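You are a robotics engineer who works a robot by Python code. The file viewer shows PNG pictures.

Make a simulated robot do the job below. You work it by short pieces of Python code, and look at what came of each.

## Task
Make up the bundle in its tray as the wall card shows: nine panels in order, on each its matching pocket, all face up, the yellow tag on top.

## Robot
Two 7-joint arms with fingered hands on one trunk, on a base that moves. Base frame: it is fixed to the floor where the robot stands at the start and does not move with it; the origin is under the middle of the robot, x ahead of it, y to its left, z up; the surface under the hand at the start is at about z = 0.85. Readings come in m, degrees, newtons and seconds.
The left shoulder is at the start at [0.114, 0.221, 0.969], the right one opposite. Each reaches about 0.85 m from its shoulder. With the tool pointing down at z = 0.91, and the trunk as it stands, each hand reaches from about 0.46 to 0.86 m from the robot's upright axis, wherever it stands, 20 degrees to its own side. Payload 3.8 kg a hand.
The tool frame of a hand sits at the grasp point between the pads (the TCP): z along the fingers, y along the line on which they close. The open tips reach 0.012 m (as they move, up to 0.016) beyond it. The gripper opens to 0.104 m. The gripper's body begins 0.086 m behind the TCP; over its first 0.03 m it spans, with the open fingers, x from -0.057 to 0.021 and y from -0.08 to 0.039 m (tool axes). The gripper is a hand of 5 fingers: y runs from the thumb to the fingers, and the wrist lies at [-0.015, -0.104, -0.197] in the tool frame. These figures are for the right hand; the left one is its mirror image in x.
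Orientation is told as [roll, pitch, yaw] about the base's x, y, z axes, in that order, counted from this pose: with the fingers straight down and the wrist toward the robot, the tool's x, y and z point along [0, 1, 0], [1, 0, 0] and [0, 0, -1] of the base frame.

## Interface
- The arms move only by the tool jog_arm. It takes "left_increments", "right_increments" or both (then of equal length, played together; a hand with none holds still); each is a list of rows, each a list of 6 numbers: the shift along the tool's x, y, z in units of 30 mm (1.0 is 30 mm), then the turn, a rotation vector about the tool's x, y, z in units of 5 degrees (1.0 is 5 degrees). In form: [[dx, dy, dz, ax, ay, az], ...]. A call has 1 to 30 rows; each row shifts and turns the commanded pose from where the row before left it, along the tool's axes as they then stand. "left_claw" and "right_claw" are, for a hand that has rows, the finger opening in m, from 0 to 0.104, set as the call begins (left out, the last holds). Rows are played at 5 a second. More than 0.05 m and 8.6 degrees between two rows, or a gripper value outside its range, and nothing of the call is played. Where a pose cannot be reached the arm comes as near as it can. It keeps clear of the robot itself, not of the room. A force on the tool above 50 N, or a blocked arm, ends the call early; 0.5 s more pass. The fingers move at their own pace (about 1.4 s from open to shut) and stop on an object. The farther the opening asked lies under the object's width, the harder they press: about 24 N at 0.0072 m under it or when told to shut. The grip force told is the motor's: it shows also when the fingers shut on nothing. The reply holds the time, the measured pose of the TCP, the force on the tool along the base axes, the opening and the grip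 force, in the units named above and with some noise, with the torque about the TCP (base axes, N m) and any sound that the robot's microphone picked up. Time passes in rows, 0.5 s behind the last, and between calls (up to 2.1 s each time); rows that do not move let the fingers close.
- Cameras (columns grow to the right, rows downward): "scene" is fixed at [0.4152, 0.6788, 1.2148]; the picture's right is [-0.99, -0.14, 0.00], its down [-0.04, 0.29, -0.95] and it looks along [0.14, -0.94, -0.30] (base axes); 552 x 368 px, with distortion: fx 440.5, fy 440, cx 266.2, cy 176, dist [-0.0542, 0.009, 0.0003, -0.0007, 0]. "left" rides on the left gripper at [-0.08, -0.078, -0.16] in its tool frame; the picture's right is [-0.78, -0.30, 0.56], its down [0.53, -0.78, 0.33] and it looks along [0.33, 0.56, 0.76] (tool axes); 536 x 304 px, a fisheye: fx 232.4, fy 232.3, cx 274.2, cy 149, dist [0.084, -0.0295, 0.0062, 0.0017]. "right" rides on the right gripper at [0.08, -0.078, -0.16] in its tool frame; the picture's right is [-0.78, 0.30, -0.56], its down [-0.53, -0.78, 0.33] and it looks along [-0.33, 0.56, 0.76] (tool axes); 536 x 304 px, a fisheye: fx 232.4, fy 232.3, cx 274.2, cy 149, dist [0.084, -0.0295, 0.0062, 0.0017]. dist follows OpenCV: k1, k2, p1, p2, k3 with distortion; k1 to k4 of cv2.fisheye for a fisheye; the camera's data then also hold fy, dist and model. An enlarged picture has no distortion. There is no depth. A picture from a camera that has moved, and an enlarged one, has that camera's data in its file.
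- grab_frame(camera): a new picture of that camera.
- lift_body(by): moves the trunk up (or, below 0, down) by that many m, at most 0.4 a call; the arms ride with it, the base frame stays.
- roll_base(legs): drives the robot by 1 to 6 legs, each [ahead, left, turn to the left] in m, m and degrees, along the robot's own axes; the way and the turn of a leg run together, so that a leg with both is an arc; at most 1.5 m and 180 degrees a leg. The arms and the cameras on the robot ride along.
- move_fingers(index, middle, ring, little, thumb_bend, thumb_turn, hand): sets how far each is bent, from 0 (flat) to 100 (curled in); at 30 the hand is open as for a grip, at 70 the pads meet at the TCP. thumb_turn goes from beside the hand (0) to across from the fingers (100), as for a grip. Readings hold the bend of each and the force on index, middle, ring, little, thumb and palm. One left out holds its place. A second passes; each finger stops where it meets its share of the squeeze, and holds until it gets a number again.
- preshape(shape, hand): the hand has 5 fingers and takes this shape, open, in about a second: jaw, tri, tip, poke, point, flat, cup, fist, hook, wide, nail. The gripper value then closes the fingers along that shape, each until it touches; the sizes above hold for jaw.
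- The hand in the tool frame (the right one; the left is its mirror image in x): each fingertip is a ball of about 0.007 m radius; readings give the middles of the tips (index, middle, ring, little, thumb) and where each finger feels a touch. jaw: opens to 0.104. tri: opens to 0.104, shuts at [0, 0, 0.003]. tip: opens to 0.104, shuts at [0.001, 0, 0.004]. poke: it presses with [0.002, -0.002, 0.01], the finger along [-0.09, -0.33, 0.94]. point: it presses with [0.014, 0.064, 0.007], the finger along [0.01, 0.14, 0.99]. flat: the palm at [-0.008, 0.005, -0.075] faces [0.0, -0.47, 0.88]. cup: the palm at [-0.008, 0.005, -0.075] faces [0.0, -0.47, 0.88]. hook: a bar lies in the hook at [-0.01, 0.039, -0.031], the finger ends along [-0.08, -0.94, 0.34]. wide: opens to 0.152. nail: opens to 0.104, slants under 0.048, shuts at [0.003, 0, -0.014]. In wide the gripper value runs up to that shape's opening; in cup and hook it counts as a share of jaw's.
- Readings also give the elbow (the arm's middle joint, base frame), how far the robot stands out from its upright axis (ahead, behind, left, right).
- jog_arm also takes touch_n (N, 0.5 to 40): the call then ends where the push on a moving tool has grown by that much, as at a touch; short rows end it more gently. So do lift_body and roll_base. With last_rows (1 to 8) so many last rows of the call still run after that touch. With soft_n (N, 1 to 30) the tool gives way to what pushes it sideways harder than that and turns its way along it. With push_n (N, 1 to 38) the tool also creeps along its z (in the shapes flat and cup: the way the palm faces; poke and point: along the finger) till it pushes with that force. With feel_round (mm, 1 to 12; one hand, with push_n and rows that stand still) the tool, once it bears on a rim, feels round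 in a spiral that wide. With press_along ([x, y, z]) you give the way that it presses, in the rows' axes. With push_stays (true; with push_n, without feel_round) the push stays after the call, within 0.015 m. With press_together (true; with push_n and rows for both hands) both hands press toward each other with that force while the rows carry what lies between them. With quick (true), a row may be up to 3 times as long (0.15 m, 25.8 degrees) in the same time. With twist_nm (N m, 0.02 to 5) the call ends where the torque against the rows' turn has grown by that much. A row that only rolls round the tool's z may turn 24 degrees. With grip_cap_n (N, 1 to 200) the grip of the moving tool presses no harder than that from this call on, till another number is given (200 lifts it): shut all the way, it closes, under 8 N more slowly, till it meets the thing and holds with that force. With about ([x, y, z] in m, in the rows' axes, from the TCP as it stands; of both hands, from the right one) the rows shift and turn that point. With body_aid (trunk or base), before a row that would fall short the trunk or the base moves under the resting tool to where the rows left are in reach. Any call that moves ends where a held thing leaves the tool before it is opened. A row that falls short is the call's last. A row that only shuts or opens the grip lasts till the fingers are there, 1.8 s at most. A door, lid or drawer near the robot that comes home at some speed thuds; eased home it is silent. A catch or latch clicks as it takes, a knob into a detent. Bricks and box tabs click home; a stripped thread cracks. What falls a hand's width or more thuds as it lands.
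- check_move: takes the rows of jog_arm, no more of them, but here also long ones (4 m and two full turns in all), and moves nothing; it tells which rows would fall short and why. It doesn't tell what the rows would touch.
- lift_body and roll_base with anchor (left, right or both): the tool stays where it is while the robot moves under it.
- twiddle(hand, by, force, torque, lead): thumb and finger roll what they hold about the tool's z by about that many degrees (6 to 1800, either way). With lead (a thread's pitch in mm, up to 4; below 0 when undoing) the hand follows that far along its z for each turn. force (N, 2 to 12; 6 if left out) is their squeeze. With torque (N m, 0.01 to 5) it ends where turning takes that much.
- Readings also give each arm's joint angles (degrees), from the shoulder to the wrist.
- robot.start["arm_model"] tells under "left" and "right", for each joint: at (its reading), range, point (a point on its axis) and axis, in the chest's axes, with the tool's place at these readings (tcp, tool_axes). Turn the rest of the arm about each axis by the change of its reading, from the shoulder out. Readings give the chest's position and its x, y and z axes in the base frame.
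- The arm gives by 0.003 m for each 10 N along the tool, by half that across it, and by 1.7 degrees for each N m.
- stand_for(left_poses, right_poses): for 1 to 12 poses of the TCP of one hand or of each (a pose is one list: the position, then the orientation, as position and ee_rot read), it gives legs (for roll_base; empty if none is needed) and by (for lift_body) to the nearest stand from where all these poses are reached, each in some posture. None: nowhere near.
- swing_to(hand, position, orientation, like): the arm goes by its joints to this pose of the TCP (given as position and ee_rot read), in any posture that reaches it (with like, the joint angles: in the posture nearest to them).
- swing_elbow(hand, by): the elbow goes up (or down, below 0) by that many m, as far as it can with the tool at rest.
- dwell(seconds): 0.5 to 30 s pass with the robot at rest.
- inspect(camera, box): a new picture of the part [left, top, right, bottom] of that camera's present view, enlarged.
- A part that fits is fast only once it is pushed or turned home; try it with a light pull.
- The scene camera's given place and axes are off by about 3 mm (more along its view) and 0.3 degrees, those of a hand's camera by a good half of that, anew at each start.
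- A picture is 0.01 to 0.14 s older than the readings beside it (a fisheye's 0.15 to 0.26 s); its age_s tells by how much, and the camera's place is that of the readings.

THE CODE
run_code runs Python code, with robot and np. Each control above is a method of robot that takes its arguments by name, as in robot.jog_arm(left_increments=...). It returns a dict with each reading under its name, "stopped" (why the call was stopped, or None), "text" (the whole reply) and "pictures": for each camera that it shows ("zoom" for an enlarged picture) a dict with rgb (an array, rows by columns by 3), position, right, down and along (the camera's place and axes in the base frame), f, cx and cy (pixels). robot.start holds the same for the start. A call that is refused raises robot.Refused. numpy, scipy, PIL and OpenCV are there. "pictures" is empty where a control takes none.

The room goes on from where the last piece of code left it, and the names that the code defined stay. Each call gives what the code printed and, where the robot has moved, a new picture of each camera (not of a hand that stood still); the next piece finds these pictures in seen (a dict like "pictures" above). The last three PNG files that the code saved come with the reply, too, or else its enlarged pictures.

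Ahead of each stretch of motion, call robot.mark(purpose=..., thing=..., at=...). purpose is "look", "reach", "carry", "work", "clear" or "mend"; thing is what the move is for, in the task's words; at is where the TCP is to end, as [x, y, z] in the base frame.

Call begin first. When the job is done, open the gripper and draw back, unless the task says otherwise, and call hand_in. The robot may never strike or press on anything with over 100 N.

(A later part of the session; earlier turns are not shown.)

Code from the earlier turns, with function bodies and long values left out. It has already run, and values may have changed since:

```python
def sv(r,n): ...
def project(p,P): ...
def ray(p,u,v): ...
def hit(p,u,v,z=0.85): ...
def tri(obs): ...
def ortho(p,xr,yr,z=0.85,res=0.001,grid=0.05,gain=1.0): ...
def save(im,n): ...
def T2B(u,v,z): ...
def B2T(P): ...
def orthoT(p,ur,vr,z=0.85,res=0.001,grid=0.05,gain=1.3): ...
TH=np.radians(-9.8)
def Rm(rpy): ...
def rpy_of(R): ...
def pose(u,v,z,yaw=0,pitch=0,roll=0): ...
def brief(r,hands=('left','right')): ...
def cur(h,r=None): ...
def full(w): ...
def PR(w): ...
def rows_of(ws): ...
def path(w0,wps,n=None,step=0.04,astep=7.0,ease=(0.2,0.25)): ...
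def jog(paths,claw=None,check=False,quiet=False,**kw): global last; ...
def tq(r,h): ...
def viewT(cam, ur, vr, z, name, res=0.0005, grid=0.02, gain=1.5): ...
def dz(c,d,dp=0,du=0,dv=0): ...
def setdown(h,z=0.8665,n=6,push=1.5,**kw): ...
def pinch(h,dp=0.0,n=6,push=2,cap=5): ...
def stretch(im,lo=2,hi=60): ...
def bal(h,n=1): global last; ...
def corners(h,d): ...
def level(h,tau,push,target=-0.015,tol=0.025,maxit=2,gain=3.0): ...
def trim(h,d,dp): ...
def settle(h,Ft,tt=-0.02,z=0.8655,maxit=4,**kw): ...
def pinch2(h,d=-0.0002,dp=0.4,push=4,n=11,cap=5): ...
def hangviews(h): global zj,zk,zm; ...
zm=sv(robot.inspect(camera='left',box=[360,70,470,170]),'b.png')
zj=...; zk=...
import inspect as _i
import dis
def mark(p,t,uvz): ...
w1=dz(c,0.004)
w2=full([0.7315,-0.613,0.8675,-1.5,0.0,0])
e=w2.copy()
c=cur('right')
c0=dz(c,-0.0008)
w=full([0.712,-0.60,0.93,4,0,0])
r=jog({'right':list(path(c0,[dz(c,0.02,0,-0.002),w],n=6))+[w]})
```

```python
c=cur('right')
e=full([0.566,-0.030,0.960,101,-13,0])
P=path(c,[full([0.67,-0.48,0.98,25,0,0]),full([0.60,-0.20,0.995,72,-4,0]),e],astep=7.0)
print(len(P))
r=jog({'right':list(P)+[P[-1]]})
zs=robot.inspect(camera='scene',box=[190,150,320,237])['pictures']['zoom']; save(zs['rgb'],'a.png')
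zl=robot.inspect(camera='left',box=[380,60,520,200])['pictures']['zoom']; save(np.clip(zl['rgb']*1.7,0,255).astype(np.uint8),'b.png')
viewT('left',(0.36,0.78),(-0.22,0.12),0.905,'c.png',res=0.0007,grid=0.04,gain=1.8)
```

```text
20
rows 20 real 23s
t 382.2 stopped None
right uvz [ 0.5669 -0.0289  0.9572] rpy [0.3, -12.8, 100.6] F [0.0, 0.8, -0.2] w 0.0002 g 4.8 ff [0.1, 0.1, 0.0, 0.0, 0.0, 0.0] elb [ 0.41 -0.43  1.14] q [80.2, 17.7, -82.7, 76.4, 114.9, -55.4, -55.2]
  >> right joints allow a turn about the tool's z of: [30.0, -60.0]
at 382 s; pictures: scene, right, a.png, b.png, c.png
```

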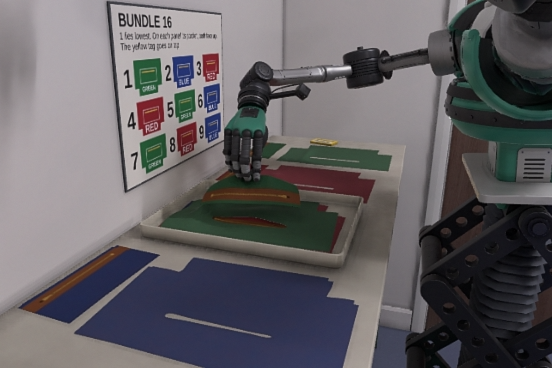

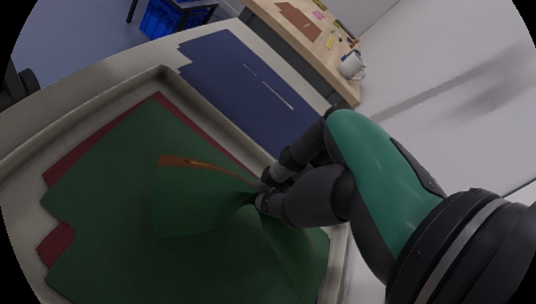

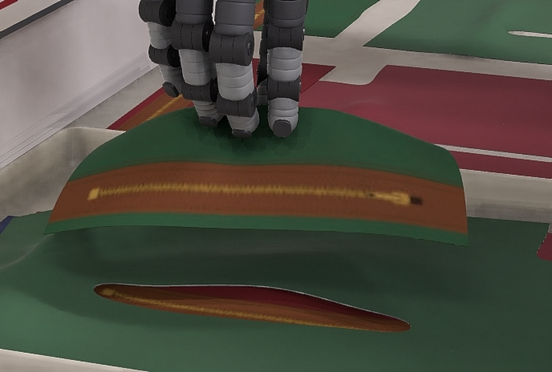

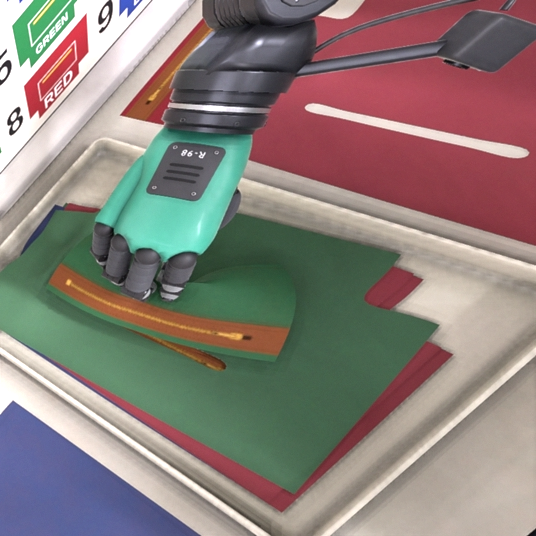

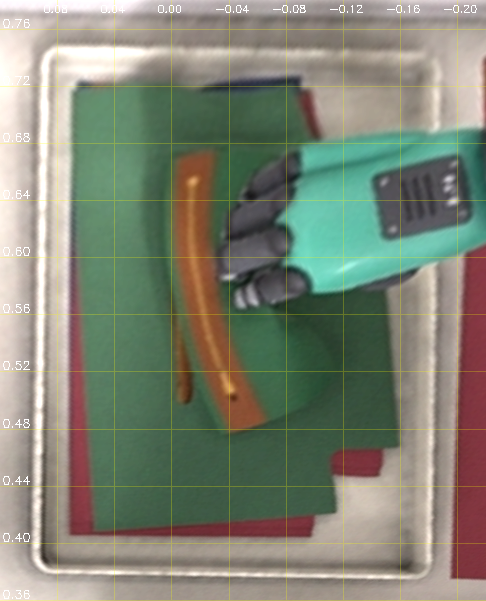

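```python
corners('right',{'zipnear':[(zs,468,247),(zl,276,362)],'zipfar':[(zs,44,236),(zl,46,288)]})
```

```text
zipnear [ 0.475 -0.035  0.903] [-0.092 -0.006 -0.054] [0.0007 0.0007]
zipfar [0.67  0.002 0.899] [ 0.103  0.031 -0.058] [0.0011 0.0011]
at 382 s; pictures: none, as the robot has not moved
```

```python
c=cur('right')
e=full([0.567,-0.043,0.933,93.5,-16,0])
P=path(c,[full([0.567,-0.033,0.948,95,-15,0]),e],n=5)
r=jog({'right':list(P)+[e]},quiet=True)
mark('clear','green pocket',[0.56,-0.16,1.02])
e2=full([0.565,-0.13,1.0,75,-8,0])
P=[e,e,e,e]+list(path(e,[dz(e,0.025),e2],n=6))
r=jog({'right':P},claw={'right':0.048},grip_cap_n=200)
sv(robot.inspect(camera='scene',box=[130,150,370,280]),'b.png')
viewT('left',(0.36,0.78),(-0.22,0.12),0.882,'c.png',res=0.0007,grid=0.04,gain=1.8)
```

```text
rows 10 real 21s
t 387.0 stopped None
right uvz [ 0.566  -0.1294  1.0006] rpy [0.0, -8.1, 75.3] F [0.1, -0.7, 0.9] w 0.0475 g 0.1 ff [0.1, 0.0, 0.0, 0.0, 0.1, 0.0] elb [ 0.37 -0.54  1.19] q [91.6, 41.0, -89.5, 104.5, 98.8, -45.0, -16.6]
  >> right joints allow a turn about the tool's z of: [180.0, -160.0]
at 387 s; pictures: scene, right, b.png, c.png
```

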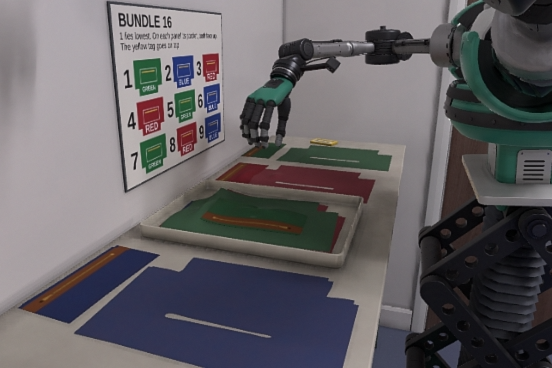

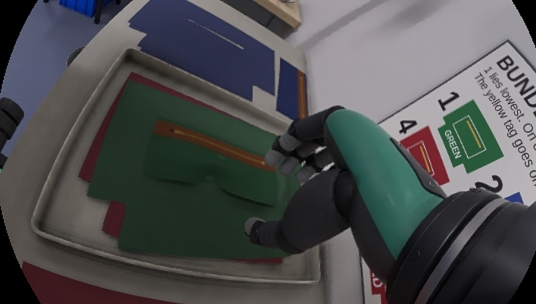

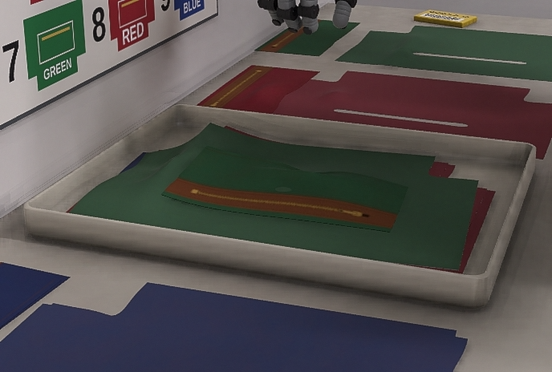

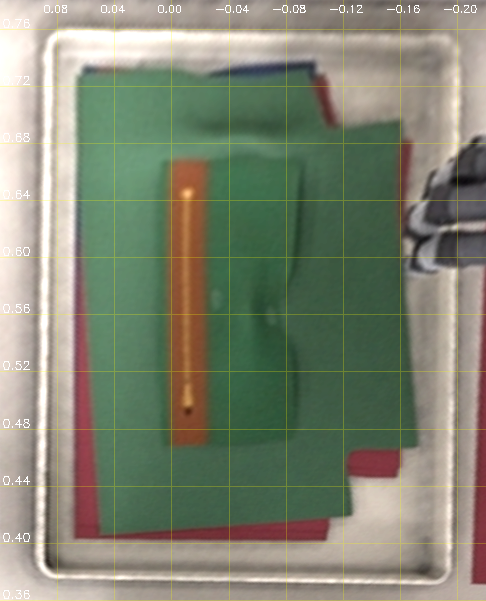

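```python
viewT('left',(0.30,0.80),(0.08,0.44),0.853,'a.png',res=0.0008,grid=0.02,gain=1.8)
sv(robot.inspect(camera='scene',box=[10,230,280,368]),'b.png')
```

```text
at 387 s; pictures: a.png, b.png
```

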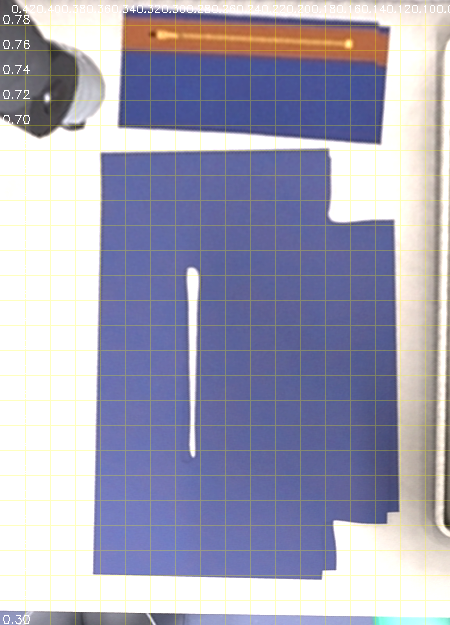

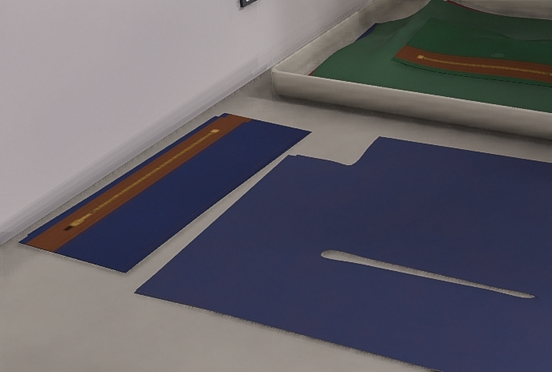

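```python
cl=cur('left'); cr=cur('right')
el=full([0.629,0.25,0.878,0,0.0,0])
er=full([0.575,-0.35,1.20,18,0,0])
mark('reach','blue panel',[0.629,0.25,0.864])
PL=path(cl,[full([0.61,0.245,1.02,-6,0,0]),el],n=16)
PR=path(cr,[er],n=16)
r=jog({'left':list(PL)+[el],'right':list(PR)+[er]},claw={'left':0.056})
c=cur('left')
e=full([0.629,0.25,0.8655,0,0.0,0])
r=jog({'left':list(path(c,[e],n=3))+[e]*6},push_n=3.0)
tq(r,'left'); print(cur('left')); print(bal('left'))
viewT('left',(0.52,0.74),(0.10,0.40),0.853,'a.png',res=0.0005,grid=0.02,gain=2.0)
```

```text
Traceback (most recent call last):
  File "code190", line 8, in <module>
    r=jog({'left':list(PL)+[el],'right':list(PR)+[er]},claw={'left':0.056})
  File "code15", line 32, in jog
    rw=rows_of(p); rw+= [[0.0]*6]*(n-len(rw)); a[h+'_increments']=rw
  File "code15", line 13, in rows_of
    pa,Ra=PR(a); pb,Rb=PR(b)
          ~~^^^
TypeError: 'list' object is not callable
at 387 s; pictures: none, as the robot has not moved
```

```python
import types,gc
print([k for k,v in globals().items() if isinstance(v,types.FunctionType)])
old=[o for o in gc.get_objects() if isinstance(o,types.FunctionType) and o.__name__=='PR']
print(old)
dis.dis(rows_of)
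```

```text
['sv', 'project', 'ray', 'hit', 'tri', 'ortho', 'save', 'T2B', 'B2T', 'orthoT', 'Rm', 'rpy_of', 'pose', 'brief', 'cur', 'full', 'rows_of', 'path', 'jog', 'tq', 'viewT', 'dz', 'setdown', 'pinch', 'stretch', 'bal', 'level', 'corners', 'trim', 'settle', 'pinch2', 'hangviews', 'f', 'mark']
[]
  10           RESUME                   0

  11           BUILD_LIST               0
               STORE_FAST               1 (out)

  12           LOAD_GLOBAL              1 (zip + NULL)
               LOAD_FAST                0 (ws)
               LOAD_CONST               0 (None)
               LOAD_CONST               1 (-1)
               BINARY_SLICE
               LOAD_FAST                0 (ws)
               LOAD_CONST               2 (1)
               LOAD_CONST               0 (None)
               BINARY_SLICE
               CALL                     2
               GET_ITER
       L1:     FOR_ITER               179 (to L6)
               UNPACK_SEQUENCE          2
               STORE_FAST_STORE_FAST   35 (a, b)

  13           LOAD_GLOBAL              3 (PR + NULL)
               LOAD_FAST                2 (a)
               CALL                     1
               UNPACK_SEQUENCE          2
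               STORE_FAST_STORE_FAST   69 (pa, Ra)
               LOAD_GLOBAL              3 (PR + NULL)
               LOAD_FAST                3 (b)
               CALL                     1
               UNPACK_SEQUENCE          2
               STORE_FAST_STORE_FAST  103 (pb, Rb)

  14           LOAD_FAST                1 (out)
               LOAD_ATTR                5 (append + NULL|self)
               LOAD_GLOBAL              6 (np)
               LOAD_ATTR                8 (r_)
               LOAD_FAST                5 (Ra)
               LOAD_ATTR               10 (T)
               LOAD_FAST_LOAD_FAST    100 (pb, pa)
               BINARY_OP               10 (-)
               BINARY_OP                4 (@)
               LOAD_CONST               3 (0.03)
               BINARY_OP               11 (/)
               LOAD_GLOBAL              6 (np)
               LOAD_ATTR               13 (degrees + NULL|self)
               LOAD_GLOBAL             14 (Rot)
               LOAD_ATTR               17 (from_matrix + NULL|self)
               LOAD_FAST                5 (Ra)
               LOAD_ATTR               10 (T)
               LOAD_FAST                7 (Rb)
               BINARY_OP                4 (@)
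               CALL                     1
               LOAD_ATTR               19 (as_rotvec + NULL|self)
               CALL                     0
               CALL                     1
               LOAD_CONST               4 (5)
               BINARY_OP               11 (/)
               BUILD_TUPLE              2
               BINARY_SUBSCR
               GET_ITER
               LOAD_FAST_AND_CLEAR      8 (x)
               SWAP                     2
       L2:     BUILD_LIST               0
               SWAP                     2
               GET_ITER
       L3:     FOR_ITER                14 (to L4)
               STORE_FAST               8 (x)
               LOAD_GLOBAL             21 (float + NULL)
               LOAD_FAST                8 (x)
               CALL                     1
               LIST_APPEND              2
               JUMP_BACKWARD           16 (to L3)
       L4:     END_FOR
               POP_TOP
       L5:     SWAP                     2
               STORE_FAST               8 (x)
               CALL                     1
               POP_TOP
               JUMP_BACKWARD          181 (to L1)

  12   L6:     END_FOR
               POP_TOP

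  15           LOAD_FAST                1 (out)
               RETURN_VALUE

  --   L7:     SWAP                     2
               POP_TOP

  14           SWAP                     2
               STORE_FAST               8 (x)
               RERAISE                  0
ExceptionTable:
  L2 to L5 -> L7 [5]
at 387 s; pictures: none, as the robot has not moved
```

```python
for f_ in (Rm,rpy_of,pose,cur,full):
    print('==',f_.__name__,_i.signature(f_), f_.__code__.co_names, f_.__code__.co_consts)
dis.dis(Rm); dis.dis(cur); dis.dis(pose)
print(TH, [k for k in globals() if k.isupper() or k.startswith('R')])
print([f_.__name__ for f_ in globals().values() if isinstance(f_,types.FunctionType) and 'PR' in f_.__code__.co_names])
```

```text
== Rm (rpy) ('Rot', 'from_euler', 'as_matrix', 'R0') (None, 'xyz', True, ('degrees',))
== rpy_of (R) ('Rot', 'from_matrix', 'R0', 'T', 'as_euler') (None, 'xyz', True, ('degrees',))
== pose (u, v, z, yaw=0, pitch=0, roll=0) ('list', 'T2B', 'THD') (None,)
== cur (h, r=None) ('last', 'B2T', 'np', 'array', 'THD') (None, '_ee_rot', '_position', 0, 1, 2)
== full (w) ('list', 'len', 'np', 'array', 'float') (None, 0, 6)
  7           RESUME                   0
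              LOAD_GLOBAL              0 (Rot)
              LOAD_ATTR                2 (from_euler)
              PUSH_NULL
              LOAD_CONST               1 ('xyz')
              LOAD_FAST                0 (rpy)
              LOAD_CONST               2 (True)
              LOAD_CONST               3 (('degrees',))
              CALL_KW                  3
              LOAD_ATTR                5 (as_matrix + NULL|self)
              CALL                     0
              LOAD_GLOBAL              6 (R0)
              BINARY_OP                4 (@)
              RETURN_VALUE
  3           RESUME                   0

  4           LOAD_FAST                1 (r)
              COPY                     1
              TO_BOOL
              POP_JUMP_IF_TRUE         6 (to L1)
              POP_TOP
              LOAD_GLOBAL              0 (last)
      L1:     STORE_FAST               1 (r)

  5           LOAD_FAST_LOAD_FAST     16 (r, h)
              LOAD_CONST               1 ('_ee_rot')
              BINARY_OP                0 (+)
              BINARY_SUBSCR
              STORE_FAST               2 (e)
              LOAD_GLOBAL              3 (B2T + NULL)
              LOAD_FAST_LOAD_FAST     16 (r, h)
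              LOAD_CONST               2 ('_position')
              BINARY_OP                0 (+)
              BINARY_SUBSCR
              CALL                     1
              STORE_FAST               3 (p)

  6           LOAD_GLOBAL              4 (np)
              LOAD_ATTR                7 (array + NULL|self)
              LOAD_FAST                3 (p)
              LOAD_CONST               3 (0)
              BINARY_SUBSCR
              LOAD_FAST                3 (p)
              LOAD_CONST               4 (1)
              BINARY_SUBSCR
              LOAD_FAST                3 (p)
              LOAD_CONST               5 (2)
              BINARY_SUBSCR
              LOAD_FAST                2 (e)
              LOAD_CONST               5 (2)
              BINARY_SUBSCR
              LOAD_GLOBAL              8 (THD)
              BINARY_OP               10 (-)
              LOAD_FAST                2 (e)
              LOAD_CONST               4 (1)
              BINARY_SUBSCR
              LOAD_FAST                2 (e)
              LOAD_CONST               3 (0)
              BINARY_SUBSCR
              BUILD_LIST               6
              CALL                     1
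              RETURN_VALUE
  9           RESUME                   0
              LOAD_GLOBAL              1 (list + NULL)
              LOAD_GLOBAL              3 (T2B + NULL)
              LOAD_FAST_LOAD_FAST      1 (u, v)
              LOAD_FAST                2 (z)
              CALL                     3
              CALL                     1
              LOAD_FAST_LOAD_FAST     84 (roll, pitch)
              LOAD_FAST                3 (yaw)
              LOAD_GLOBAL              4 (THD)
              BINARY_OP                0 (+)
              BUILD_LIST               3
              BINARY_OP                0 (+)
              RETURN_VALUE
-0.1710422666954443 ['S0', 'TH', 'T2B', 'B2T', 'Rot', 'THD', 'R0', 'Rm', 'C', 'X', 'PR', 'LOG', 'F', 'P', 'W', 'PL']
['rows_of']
at 387 s; pictures: none, as the robot has not moved
```

```python
PRr=PR
def PR(w):
    p=pose(*w); return np.array(p[:3],float),Rm(p[3:])
print(jog({'left':list(PL)+[el],'right':list(PRr)+[er]},check=True))
print(T2B(*el[:3]),T2B(*er[:3]))
```

```text
every row is in reach
left fingertips at the last pose, as now bent (base frame): [[0.693, 0.127, 0.874], [0.696, 0.144, 0.874], [0.7, 0.16, 0.878], [0.703, 0.175, 0.89], [0.63, 0.144, 0.875]]
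right fingertips at the last pose, as now bent (base frame): [[0.536, -0.433, 1.196], [0.539, -0.45, 1.196], [0.541, -0.467, 1.2], [0.546, -0.481, 1.212], [0.475, -0.448, 1.197]]
[0.66237394 0.1392902  0.878     ] [ 0.50703622 -0.44276323  1.2       ]
at 387 s; pictures: scene
```

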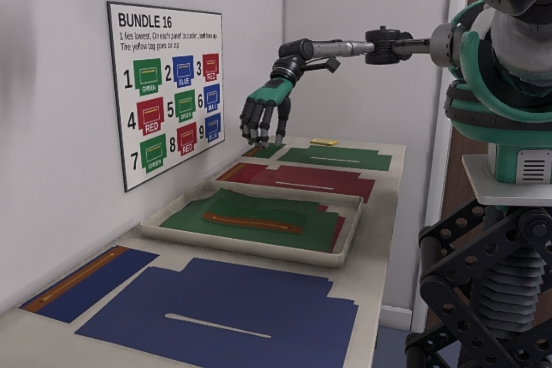

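```python
mark('reach','blue panel',[0.629,0.25,0.864])
r=jog({'left':list(PL)+[el],'right':list(PRr)+[er]},claw={'left':0.056})
c=cur('left')
e=full([0.629,0.25,0.8655,0,0.0,0])
r=jog({'left':list(path(c,[e],n=3))+[e]*6},push_n=3.0)
tq(r,'left'); print(cur('left')); print(bal('left'))
viewT('left',(0.52,0.74),(0.10,0.40),0.853,'a.png',res=0.0005,grid=0.02,gain=2.0)
```

```text
rows 17 real 16s
t 390.9 stopped None
left uvz [0.6284 0.2489 0.8787] rpy [0.1, -0.1, -0.3] F [-0.2, 0.2, 0.3] w 0.0544 g 0.1 ff [0.0, 0.1, 0.0, 0.1, 0.1, 0.0] elb [0.24 0.34 1.2 ] q [102.9, 75.0, -120.5, 96.7, 66.7, -34.1, 35.9]
right uvz [ 0.5742 -0.3495  1.2007] rpy [-0.2, 0.1, 18.0] F [-0.1, 0.0, -0.5] w 0.0475 g 0.2 ff [0.0, 0.0, 0.0, 0.0, 0.0, 0.0] elb [ 0.27 -0.62  1.27] q [118.7, 63.6, -83.6, 111.9, 90.6, -80.3, 33.0]
  >> left joints allow a turn about the tool's z of: [10.0, -160.0]
  >> right joints allow a turn about the tool's z of: [140.0, -120.0]
rows 9 real 14s
t 392.9 stopped None
left uvz [0.63   0.2484 0.8622] rpy [0.0, 0.0, 0.3] F [-1.4, -0.5, 3.3] w 0.0555 g 0.1 ff [0.0, 0.1, 0.0, 0.0, 0.0, 0.1] elb [0.24 0.34 1.2 ] q [100.5, 73.7, -120.6, 95.2, 65.1, -32.0, 38.1]
  >> left_mean force: [-0.6, 0.27, 3.49]
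  >> right_mean force: [0.03, -0.13, -0.18]
  >> left joints allow a turn about the tool's z of: [0.0, -160.0]
  tau(uvz) [ 0.029 -0.107 -0.01 ] F(uvz) [-1.29 -0.73  3.3 ] tips [[35.7, 3.7], [35.3, 4.0], [-36.6, 2.6]]
[0.63002017 0.2483595  0.8622     0.3        0.         0.        ]
tau_v [np.float64(-0.107), np.float64(-0.126)] Fz [3.3, 3.29] pitch 0.0
(np.float64(-0.11654685282635849), 3.29)
at 393 s; pictures: scene, right, left, a.png
```

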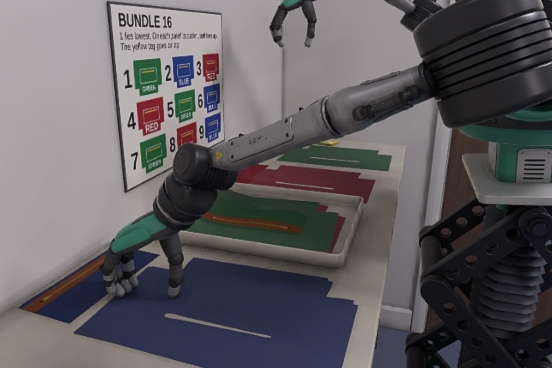

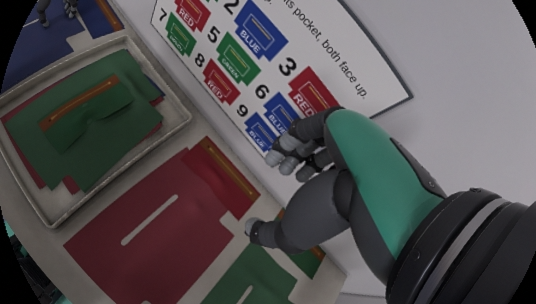

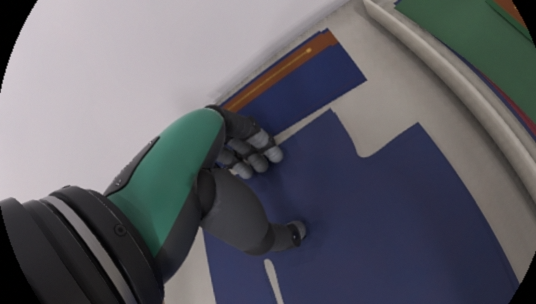

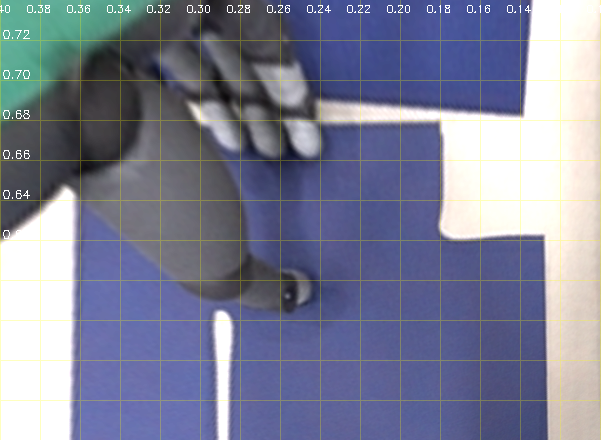

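```python
t,F=trim('left',-0.00005,-0.6)
if t<-0.06: t,F=trim('left',0.0 if F>3.2 else -0.0001,-0.3)
print(cur('left'))
```

```text
tau_v [np.float64(-0.03), np.float64(0.005)] Fz [2.6, 3.43] pitch -0.8
[ 0.62913957  0.24993257  0.8627      0.3        -0.8        -0.2       ]
at 394 s; pictures: scene
```

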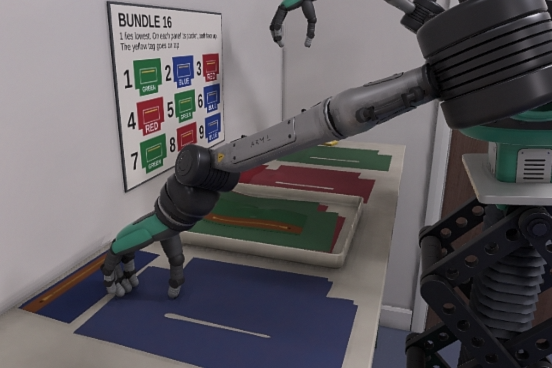

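```python
c=cur('left')
r=jog({'left':[c]+[dz(c,-0.0001,0.08*min(i+1,4)) for i in range(10)]},claw={'left':0.0},grip_cap_n=5,push_n=3.6)
tq(r,'left'); print(cur('left'))
viewT('left',(0.52,0.74),(0.10,0.40),0.853,'a.png',res=0.0005,grid=0.02,gain=2.0)
sv(robot.inspect(camera='scene',box=[50,240,230,360]),'b.png')
```

```text
rows 10 real 24s
t 396.9 stopped None
left uvz [0.6287 0.2504 0.8632] rpy [0.0, -0.1, 0.3] F [-1.4, -0.3, 3.7] w 0.0 g 0.0 ff [0.1, 0.0, 0.1, 0.0, 0.0, 0.0] elb [0.24 0.34 1.2 ] q [100.4, 74.0, -120.4, 95.4, 64.8, -32.1, 38.2]
  >> left_mean force: [0.34, -0.13, 3.87]
  >> right_mean force: [0.07, 0.06, -0.06]
  >> left joints allow a turn about the tool's z of: [0.0, -160.0]
  tau(uvz) [-0.015  0.028 -0.01 ] F(uvz) [-1.33 -0.53  3.7 ] tips [[1.1, 3.7], [4.6, 4.5], [-8.8, 3.9]]
[ 0.6286603   0.25035719  0.8632      0.3        -0.1         0.        ]
at 397 s; pictures: scene, left, a.png, b.png
```

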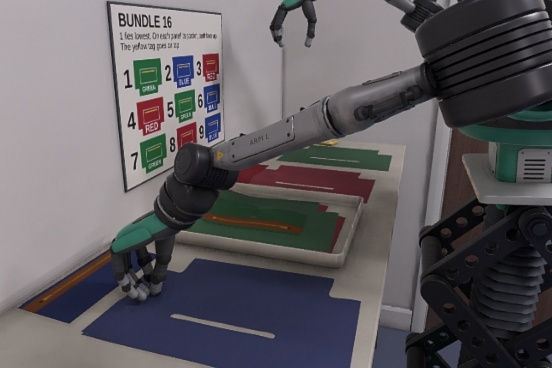

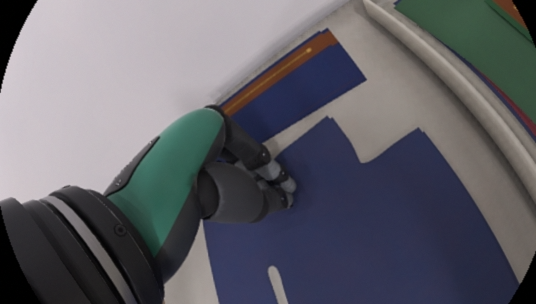

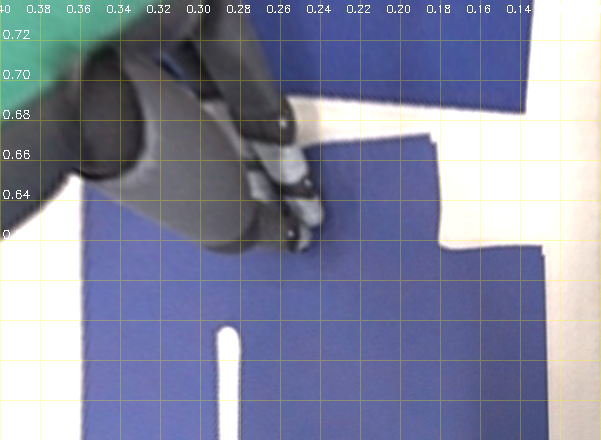

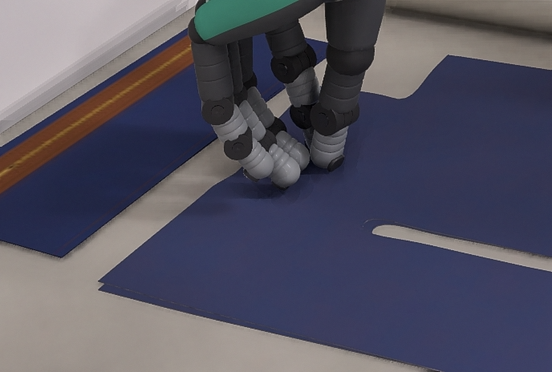

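```python
c=cur('left')
mark('mend','blue panel',[0.614,0.25,0.863])
w1=dz(c,0.004); 
r=jog({'left':[dz(c,-0.0008),dz(c,0.002),w1]},quiet=True)
w2=full([0.614,0.249,0.8675,0,-0.6,0])
r=jog({'left':list(path(w1,[w2],n=4))+[w2]*3},claw={'left':0.066},grip_cap_n=200,quiet=True)
e=w2.copy(); e[2]=0.8640
r=jog({'left':[w2,e]+[e]*6},push_n=4.0)
tq(r,'left'); print(cur('left')); print(bal('left'))
viewT('left',(0.52,0.74),(0.10,0.40),0.853,'a.png',res=0.0005,grid=0.02,gain=2.0)
```

```text
rows 7 real 14s
t 401.6 stopped None
left uvz [0.6156 0.2487 0.8627] rpy [-0.3, -0.7, 0.3] F [-1.2, 0.6, 5.2] w 0.0647 g 0.1 ff [0.1, 0.0, 0.0, 0.0, 0.1, 0.0] elb [0.22 0.34 1.2 ] q [99.8, 77.1, -119.8, 98.9, 61.8, -32.1, 39.9]
  >> left_mean force: [-0.57, 0.39, 3.77]
  >> right_mean force: [-0.22, 0.05, -0.2]
  >> left joints allow a turn about the tool's z of: [0.0, -170.0]
  tau(uvz) [0.049 0.13  0.   ] F(uvz) [-1.28  0.39  5.2 ] tips [[40.1, 4.3], [40.6, 4.1], [-40.8, 3.3]]
[ 0.61564933  0.24871869  0.8627      0.3        -0.7        -0.3       ]
tau_v [np.float64(0.13), np.float64(0.086)] Fz [5.2, 4.8] pitch -0.7
(np.float64(0.10790231230248079), 4.8)
at 402 s; pictures: scene, left, a.png
```

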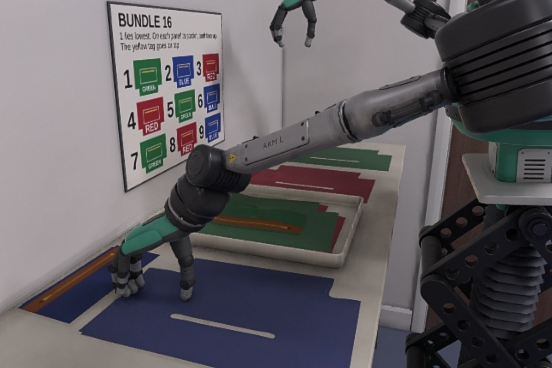

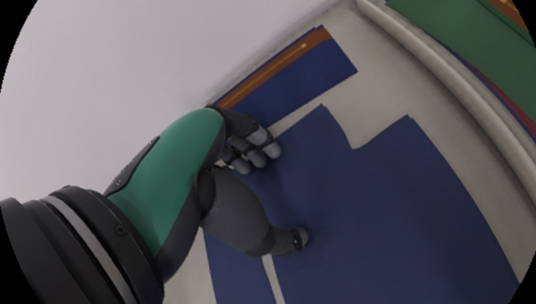

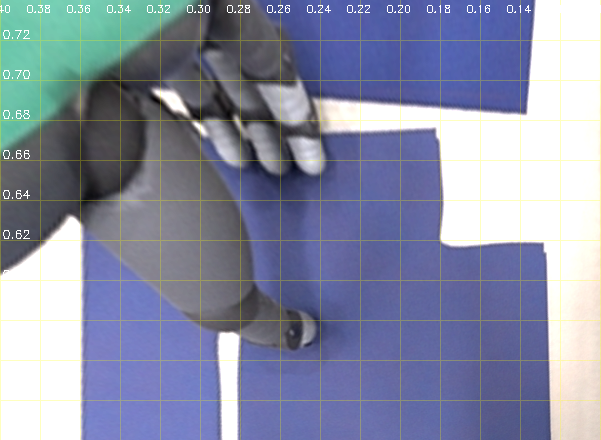

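```python
t,F=trim('left',0.0001,0.28)
if t>0.04: t,F=trim('left',0.0,0.15)
print(cur('left'))
```

```text
tau_v [np.float64(0.09), np.float64(0.156)] Fz [3.3, 3.35] pitch -0.6
tau_v [np.float64(0.043), np.float64(0.041)] Fz [4.1, 3.65] pitch -0.2
[ 0.61425274  0.24857894  0.8632      0.2        -0.2         0.        ]
at 405 s; pictures: scene, left
```

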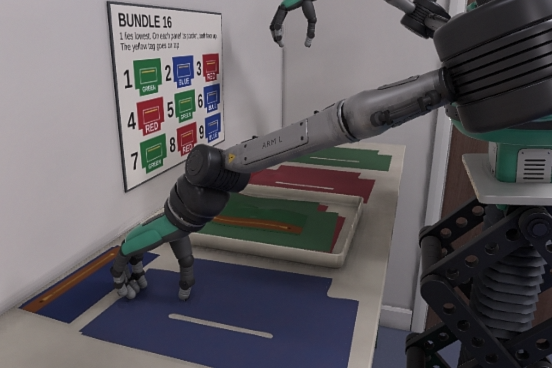

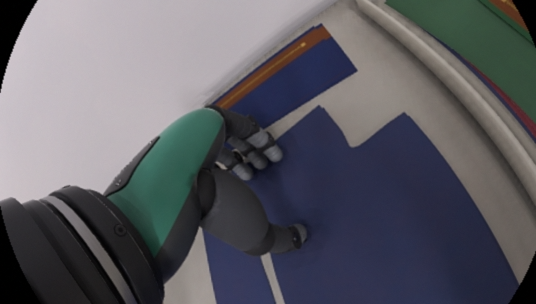

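```python
t,F=trim('left',-0.00015,0.1)
if abs(t)<0.045 and 3.6<F<5.3:
    c=cur('left')
    r=jog({'left':[c]+[dz(c,-0.0001,0.03*min(i+1,4)) for i in range(11)]},claw={'left':0.0},grip_cap_n=5,push_n=4.4)
    tq(r,'left'); print(cur('left'))
    viewT('left',(0.52,0.74),(0.10,0.40),0.853,'a.png',res=0.0005,grid=0.02,gain=2.0)
    sv(robot.inspect(camera='scene',box=[50,240,230,360]),'b.png')
```

```text
tau_v [np.float64(0.067), np.float64(0.038)] Fz [3.8, 4.09] pitch -0.4
at 406 s; pictures: scene
```

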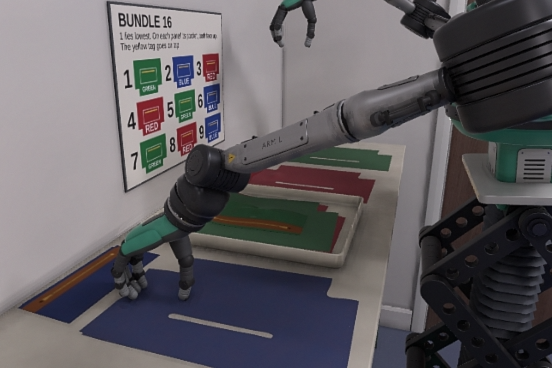

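```python
t,F=trim('left',-0.00005,0.16)
if abs(t)<0.045 and 3.6<F<5.3:
    c=cur('left')
    r=jog({'left':[c]+[dz(c,-0.0001,0.02*min(i+1,4)) for i in range(11)]},claw={'left':0.0},grip_cap_n=5,push_n=4.4)
    tq(r,'left'); print(cur('left'))
    viewT('left',(0.52,0.74),(0.10,0.40),0.853,'a.png',res=0.0005,grid=0.02,gain=2.0)
    sv(robot.inspect(camera='scene',box=[50,240,230,360]),'b.png')
```

```text
tau_v [np.float64(-0.059), np.float64(-0.092)] Fz [4.3, 3.79] pitch -0.2
at 407 s; pictures: scene
```

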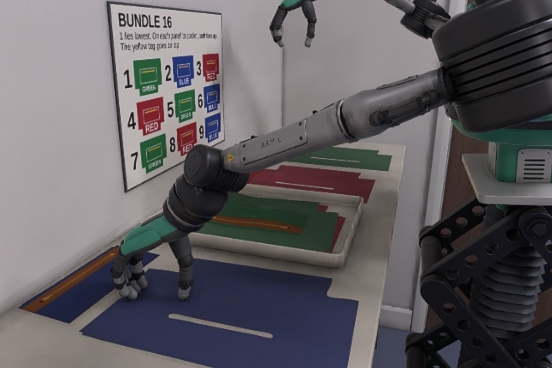

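```python
c=cur('left')
r=jog({'left':[c]+[dz(c,-0.0003,-0.08)]*2},quiet=True); tq(r,'left')
c=cur('left')
r=jog({'left':[c]*12},claw={'left':0.0},grip_cap_n=5,push_n=4.8)
tq(r,'left'); print(cur('left'))
viewT('left',(0.52,0.74),(0.10,0.40),0.853,'a.png',res=0.0005,grid=0.02,gain=2.0)
sv(robot.inspect(camera='scene',box=[50,240,230,360]),'b.png')
```

```text
tau(uvz) [ 0.038 -0.044 -0.01 ] F(uvz) [ 0.43 -0.74  3.8 ] tips [[34.2, 3.7], [34.7, 2.7], [-38.0, 3.1]]
rows 11 real 22s
t 410.6 stopped None
left uvz [0.6141 0.2487 0.8624] rpy [-0.3, -0.3, 0.2] F [1.2, -0.5, 4.7] w 0.0238 g 4.8 ff [0.0, 0.1, 0.1, 0.0, 0.0, 0.0] elb [0.22 0.35 1.2 ] q [99.6, 76.8, -119.5, 98.5, 62.7, -32.3, 39.1]
  >> left_mean force: [0.69, -0.09, 4.85]
  >> right_mean force: [0.03, -0.02, -0.26]
  >> left joints allow a turn about the tool's z of: [0.0, -170.0]
  tau(uvz) [-0.026 -0.086  0.   ] F(uvz) [ 1.27 -0.29  4.7 ] tips [[17.1, 3.1], [18.4, 3.4], [-17.7, 2.4]]
[ 0.61413718  0.24866046  0.8624      0.2        -0.3        -0.3       ]
at 411 s; pictures: scene, left, a.png, b.png
```

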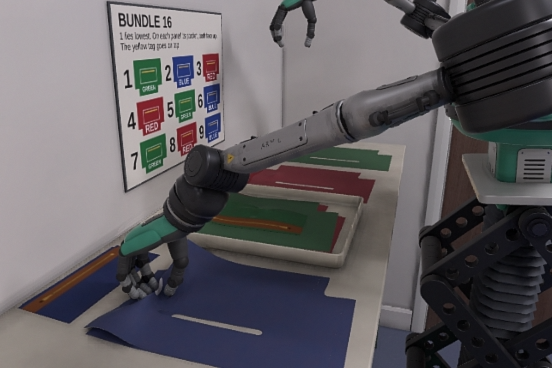

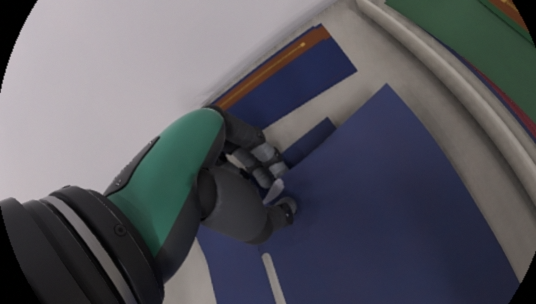

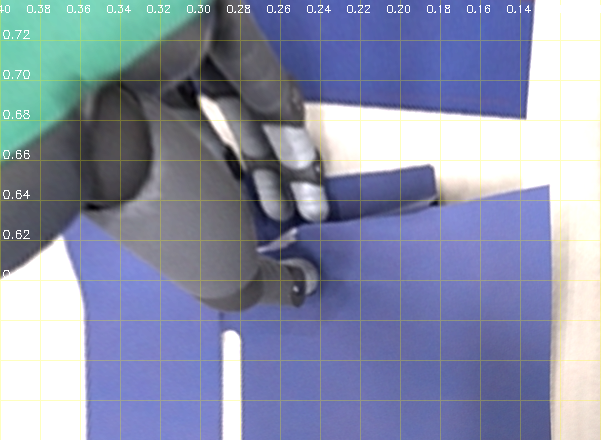

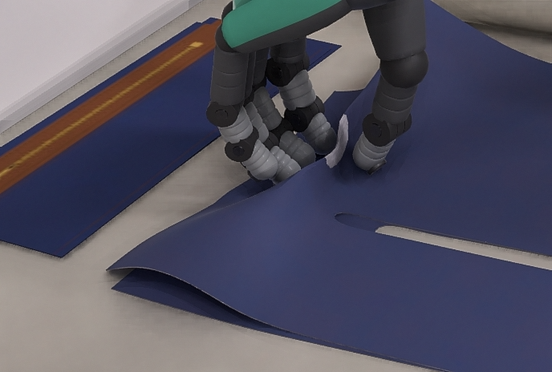

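```python
a=robot.inspect(camera='left',box=[230,130,350,250])['pictures']['zoom']; save(np.clip(a['rgb']*1.7,0,255).astype(np.uint8),'a.png')
b=robot.inspect(camera='scene',box=[110,255,200,315])['pictures']['zoom']; save(np.clip(b['rgb']*1.5,0,255).astype(np.uint8),'b.png')
b=robot.inspect(camera='right',box=[20,0,110,60])['pictures']['zoom']; save(np.clip(b['rgb']*1.7,0,255).astype(np.uint8),'c.png')
```

```text
at 411 s; pictures: a.png, b.png, c.png
```

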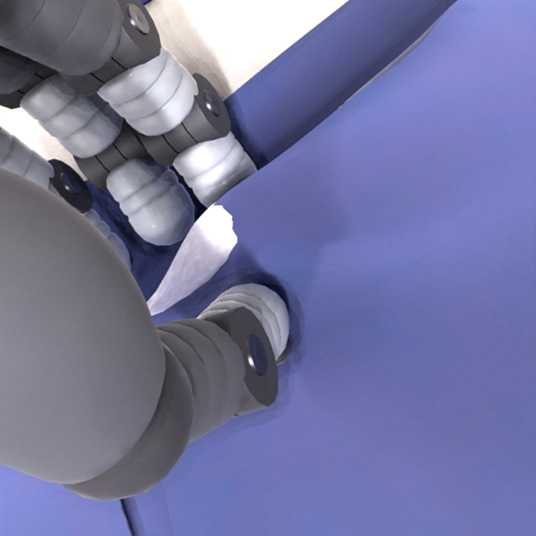

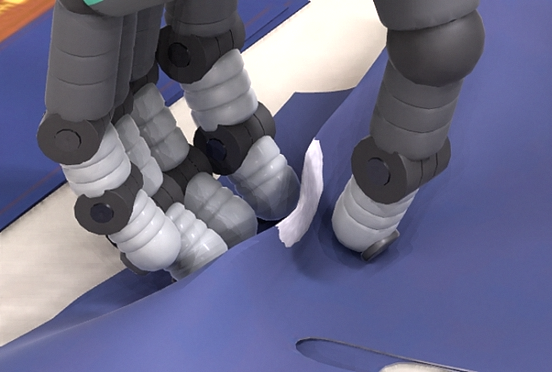

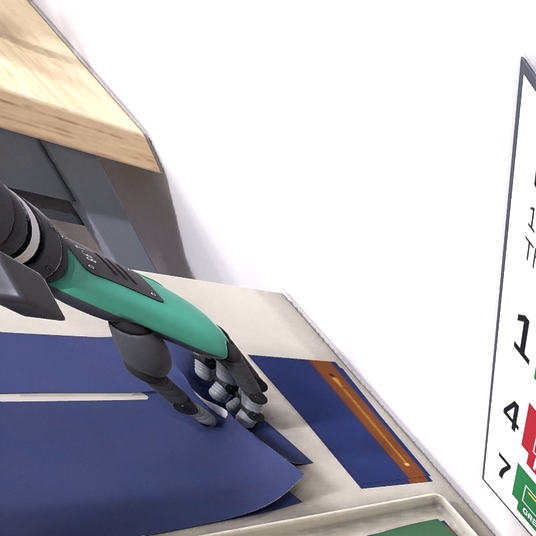

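```python
c=cur('left')
r=jog({'left':[c]+[dz(c,0.0005)]*7},push_n=1.5)
tq(r,'left'); print(cur('left'))
a=robot.inspect(camera='left',box=[230,130,350,250])['pictures']['zoom']; save(np.clip(a['rgb']*1.7,0,255).astype(np.uint8),'a.png')
sv(robot.inspect(camera='scene',box=[50,240,230,360]),'b.png')
```

```text
rows 7 real 20s
t 412.9 stopped None
left uvz [0.6137 0.249  0.863 ] rpy [-0.3, 0.1, 0.3] F [0.1, 0.6, 3.0] w 0.0125 g 5.0 ff [0.0, 0.0, 0.1, 0.0, 0.0, 0.0] elb [0.22 0.35 1.2 ] q [99.7, 76.9, -119.4, 98.7, 63.0, -32.9, 38.8]
  >> left_mean force: [0.44, -0.11, 2.2]
  >> right_mean force: [0.25, -0.12, -0.02]
  >> left joints allow a turn about the tool's z of: [0.0, -170.0]
  tau(uvz) [ 0.    0.   -0.02] F(uvz) [-0.    0.61  3.  ] tips [[9.9, 2.6], [11.8, 2.6], [-11.9, 2.2]]
[ 0.61367493  0.24898654  0.863       0.3         0.1        -0.3       ]
at 413 s; pictures: scene, left, a.png, b.png
```

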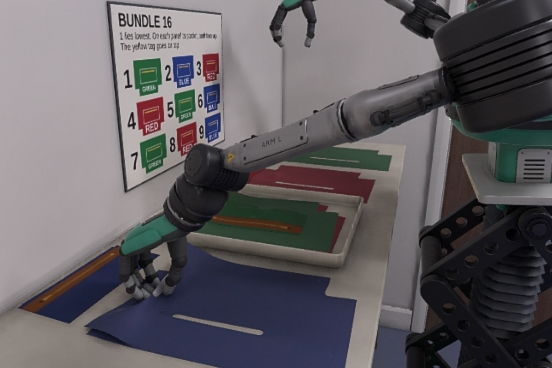

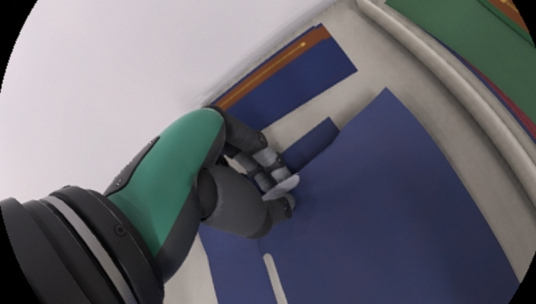

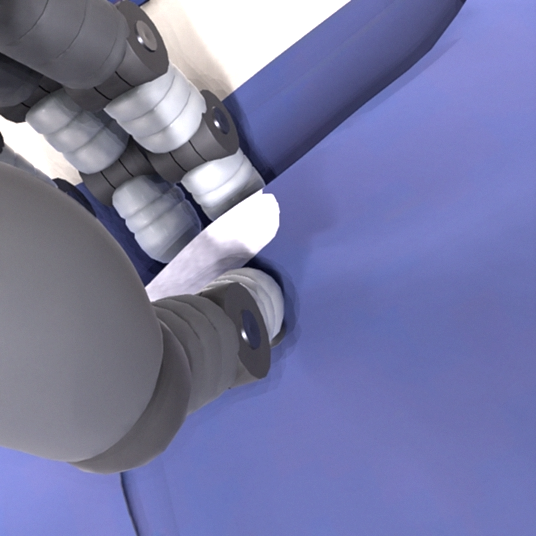

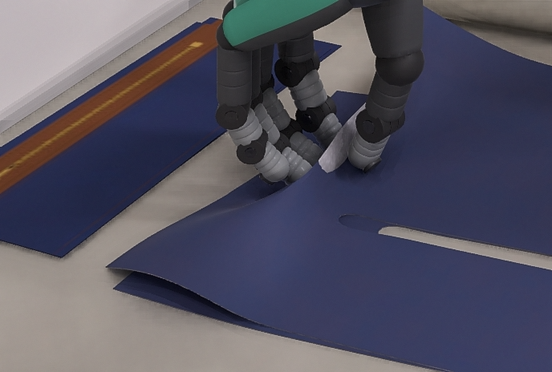

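```python
c=cur('left')
r=jog({'left':[c,dz(c,0.0008)]+[dz(c,0.0016)]*5})
tq(r,'left'); print(cur('left'))
a=robot.inspect(camera='left',box=[230,130,350,250])['pictures']['zoom']; save(np.clip(a['rgb']*1.7,0,255).astype(np.uint8),'a.png')
sv(robot.inspect(camera='scene',box=[50,240,230,360]),'b.png')
```

```text
rows 6 real 13s
t 414.5 stopped None
left uvz [0.6153 0.2488 0.8649] rpy [-0.3, 0.2, 0.2] F [-0.3, 0.1, 0.8] w 0.0111 g 4.9 ff [0.0, 0.1, 0.1, 0.1, 0.0, 0.0] elb [0.22 0.35 1.2 ] q [99.8, 76.8, -119.3, 98.6, 63.3, -33.1, 38.5]
  >> left_mean force: [-0.01, 0.25, 1.16]
  >> right_mean force: [0.39, 0.46, -0.37]
  >> left joints allow a turn about the tool's z of: [10.0, -170.0]
  tau(uvz) [ 0.015 -0.028 -0.01 ] F(uvz) [-0.31  0.05  0.8 ] tips [[8.1, 3.3], [10.5, 2.5], [-10.3, 0.6]]
[ 0.61533669  0.24876617  0.8649      0.2         0.2        -0.3       ]
at 415 s; pictures: scene, a.png, b.png
```

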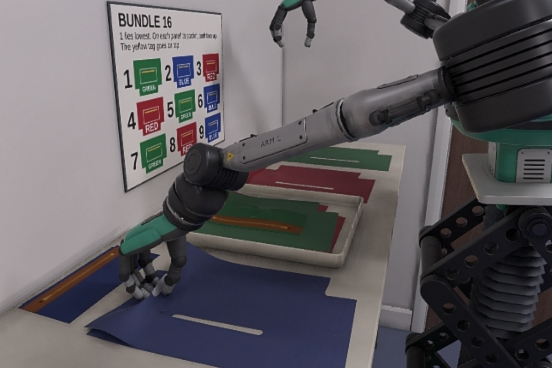

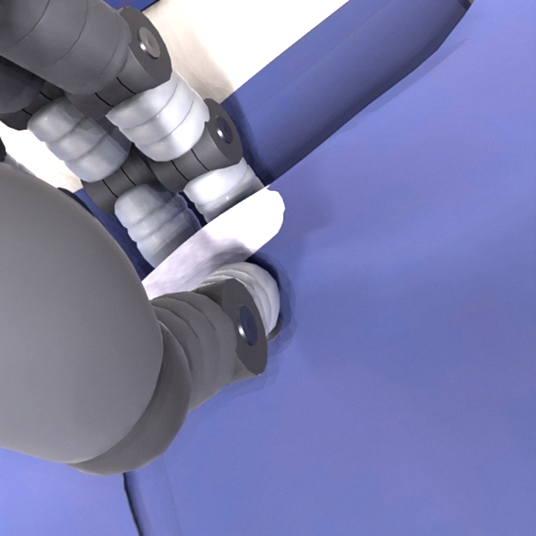

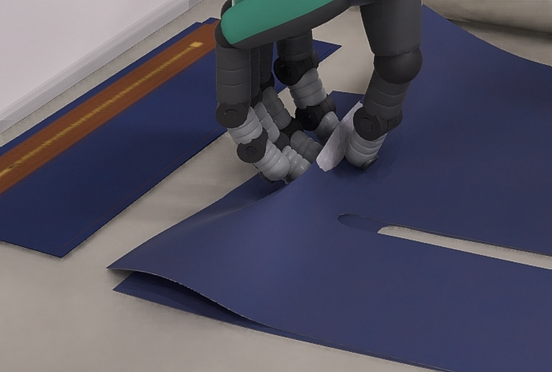

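```python
c=cur('left')
mark('carry','blue panel',[0.645,-0.045,0.945])
e=full([0.59,0.249,0.95,0,2,0])
P=path(c,[full([0.612,0.249,0.895,0,0.4,0]),e],n=6)
r=jog({'left':list(P)+[e]})
sv(robot.inspect(camera='scene',box=[40,170,370,368]),'b.png')
a=robot.inspect(camera='left',box=[200,100,380,280])['pictures']['zoom']; save(np.clip(a['rgb']*1.7,0,255).astype(np.uint8),'a.png')
```

```text
rows 7 real 19s
t 416.4 stopped None
left uvz [0.5874 0.2506 0.9474] rpy [0.3, 1.6, -0.1] F [0.1, -0.5, 0.1] w 0.0081 g 4.6 ff [0.0, 0.0, 0.1, 0.1, 0.0, 0.1] elb [0.18 0.36 1.2 ] q [106.9, 86.2, -111.8, 108.7, 70.5, -48.5, 29.7]
  >> left joints allow a turn about the tool's z of: [170.0, -160.0]
at 417 s; pictures: scene, left, b.png, a.png
```

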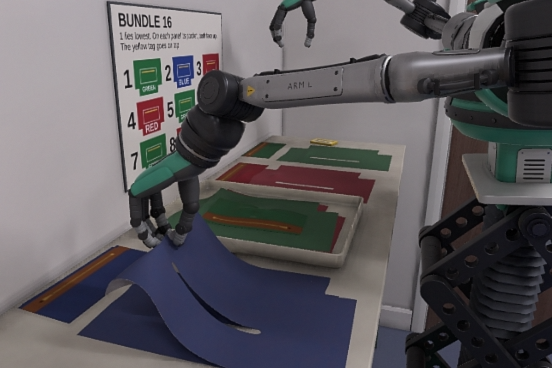

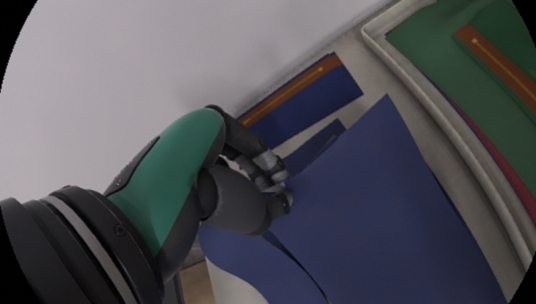

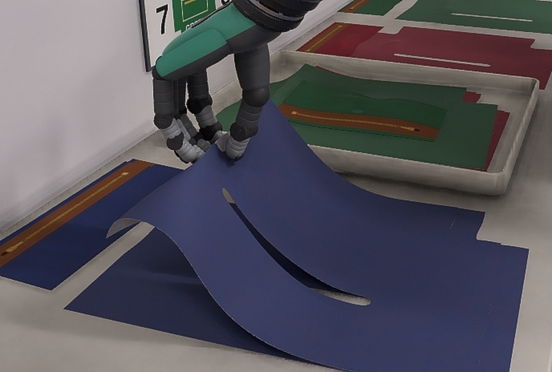

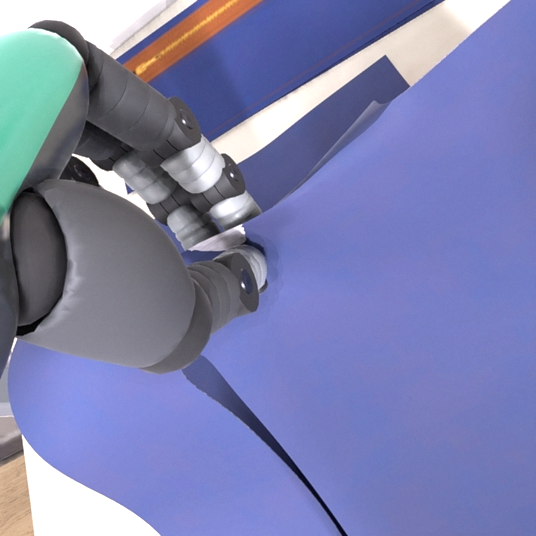

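```python
c=cur('left')
e=full([0.38,-0.03,1.19,-4,14,-5])
P=path(c,[full([0.52,0.249,1.06,0,6,0]),full([0.43,0.245,1.17,0,10,0]),full([0.39,0.16,1.195,-1,12,-2]),e],n=22)
t=jog({'left':list(P)},check=True); print(t)
if t.startswith('every row'):
    r=jog({'left':list(P)+[e]})
    hangviews('left')
    for z_ in (zk,zj,zm): print(z_['position'])
```

```text
every row is in reach
left fingertips at the last pose, as now bent (base frame): [[0.375, -0.102, 1.188], [0.38, -0.086, 1.186], [0.381, -0.069, 1.188], [0.389, -0.054, 1.198], [0.363, -0.093, 1.192]]
rows 23 real 42s
t 422.0 stopped None
left uvz [ 0.3814 -0.0303  1.1913] rpy [-5.1, 14.3, -4.1] F [-0.4, 0.5, -0.5] w 0.0066 g 5.0 ff [0.0, 0.1, 0.0, 0.0, 0.1, 0.0] elb [0.26 0.31 1.31] q [132.9, 61.7, -83.1, 135.9, 111.6, -93.2, 75.4]
  >> left joints allow a turn about the tool's z of: [180.0, -130.0]
[0.4152 0.6788 1.2148]
[ 0.4183 -0.3729  1.3609]
[ 0.3217 -0.1493  1.3729]
at 422 s; pictures: scene, left, a.png, c.png, b.png
```

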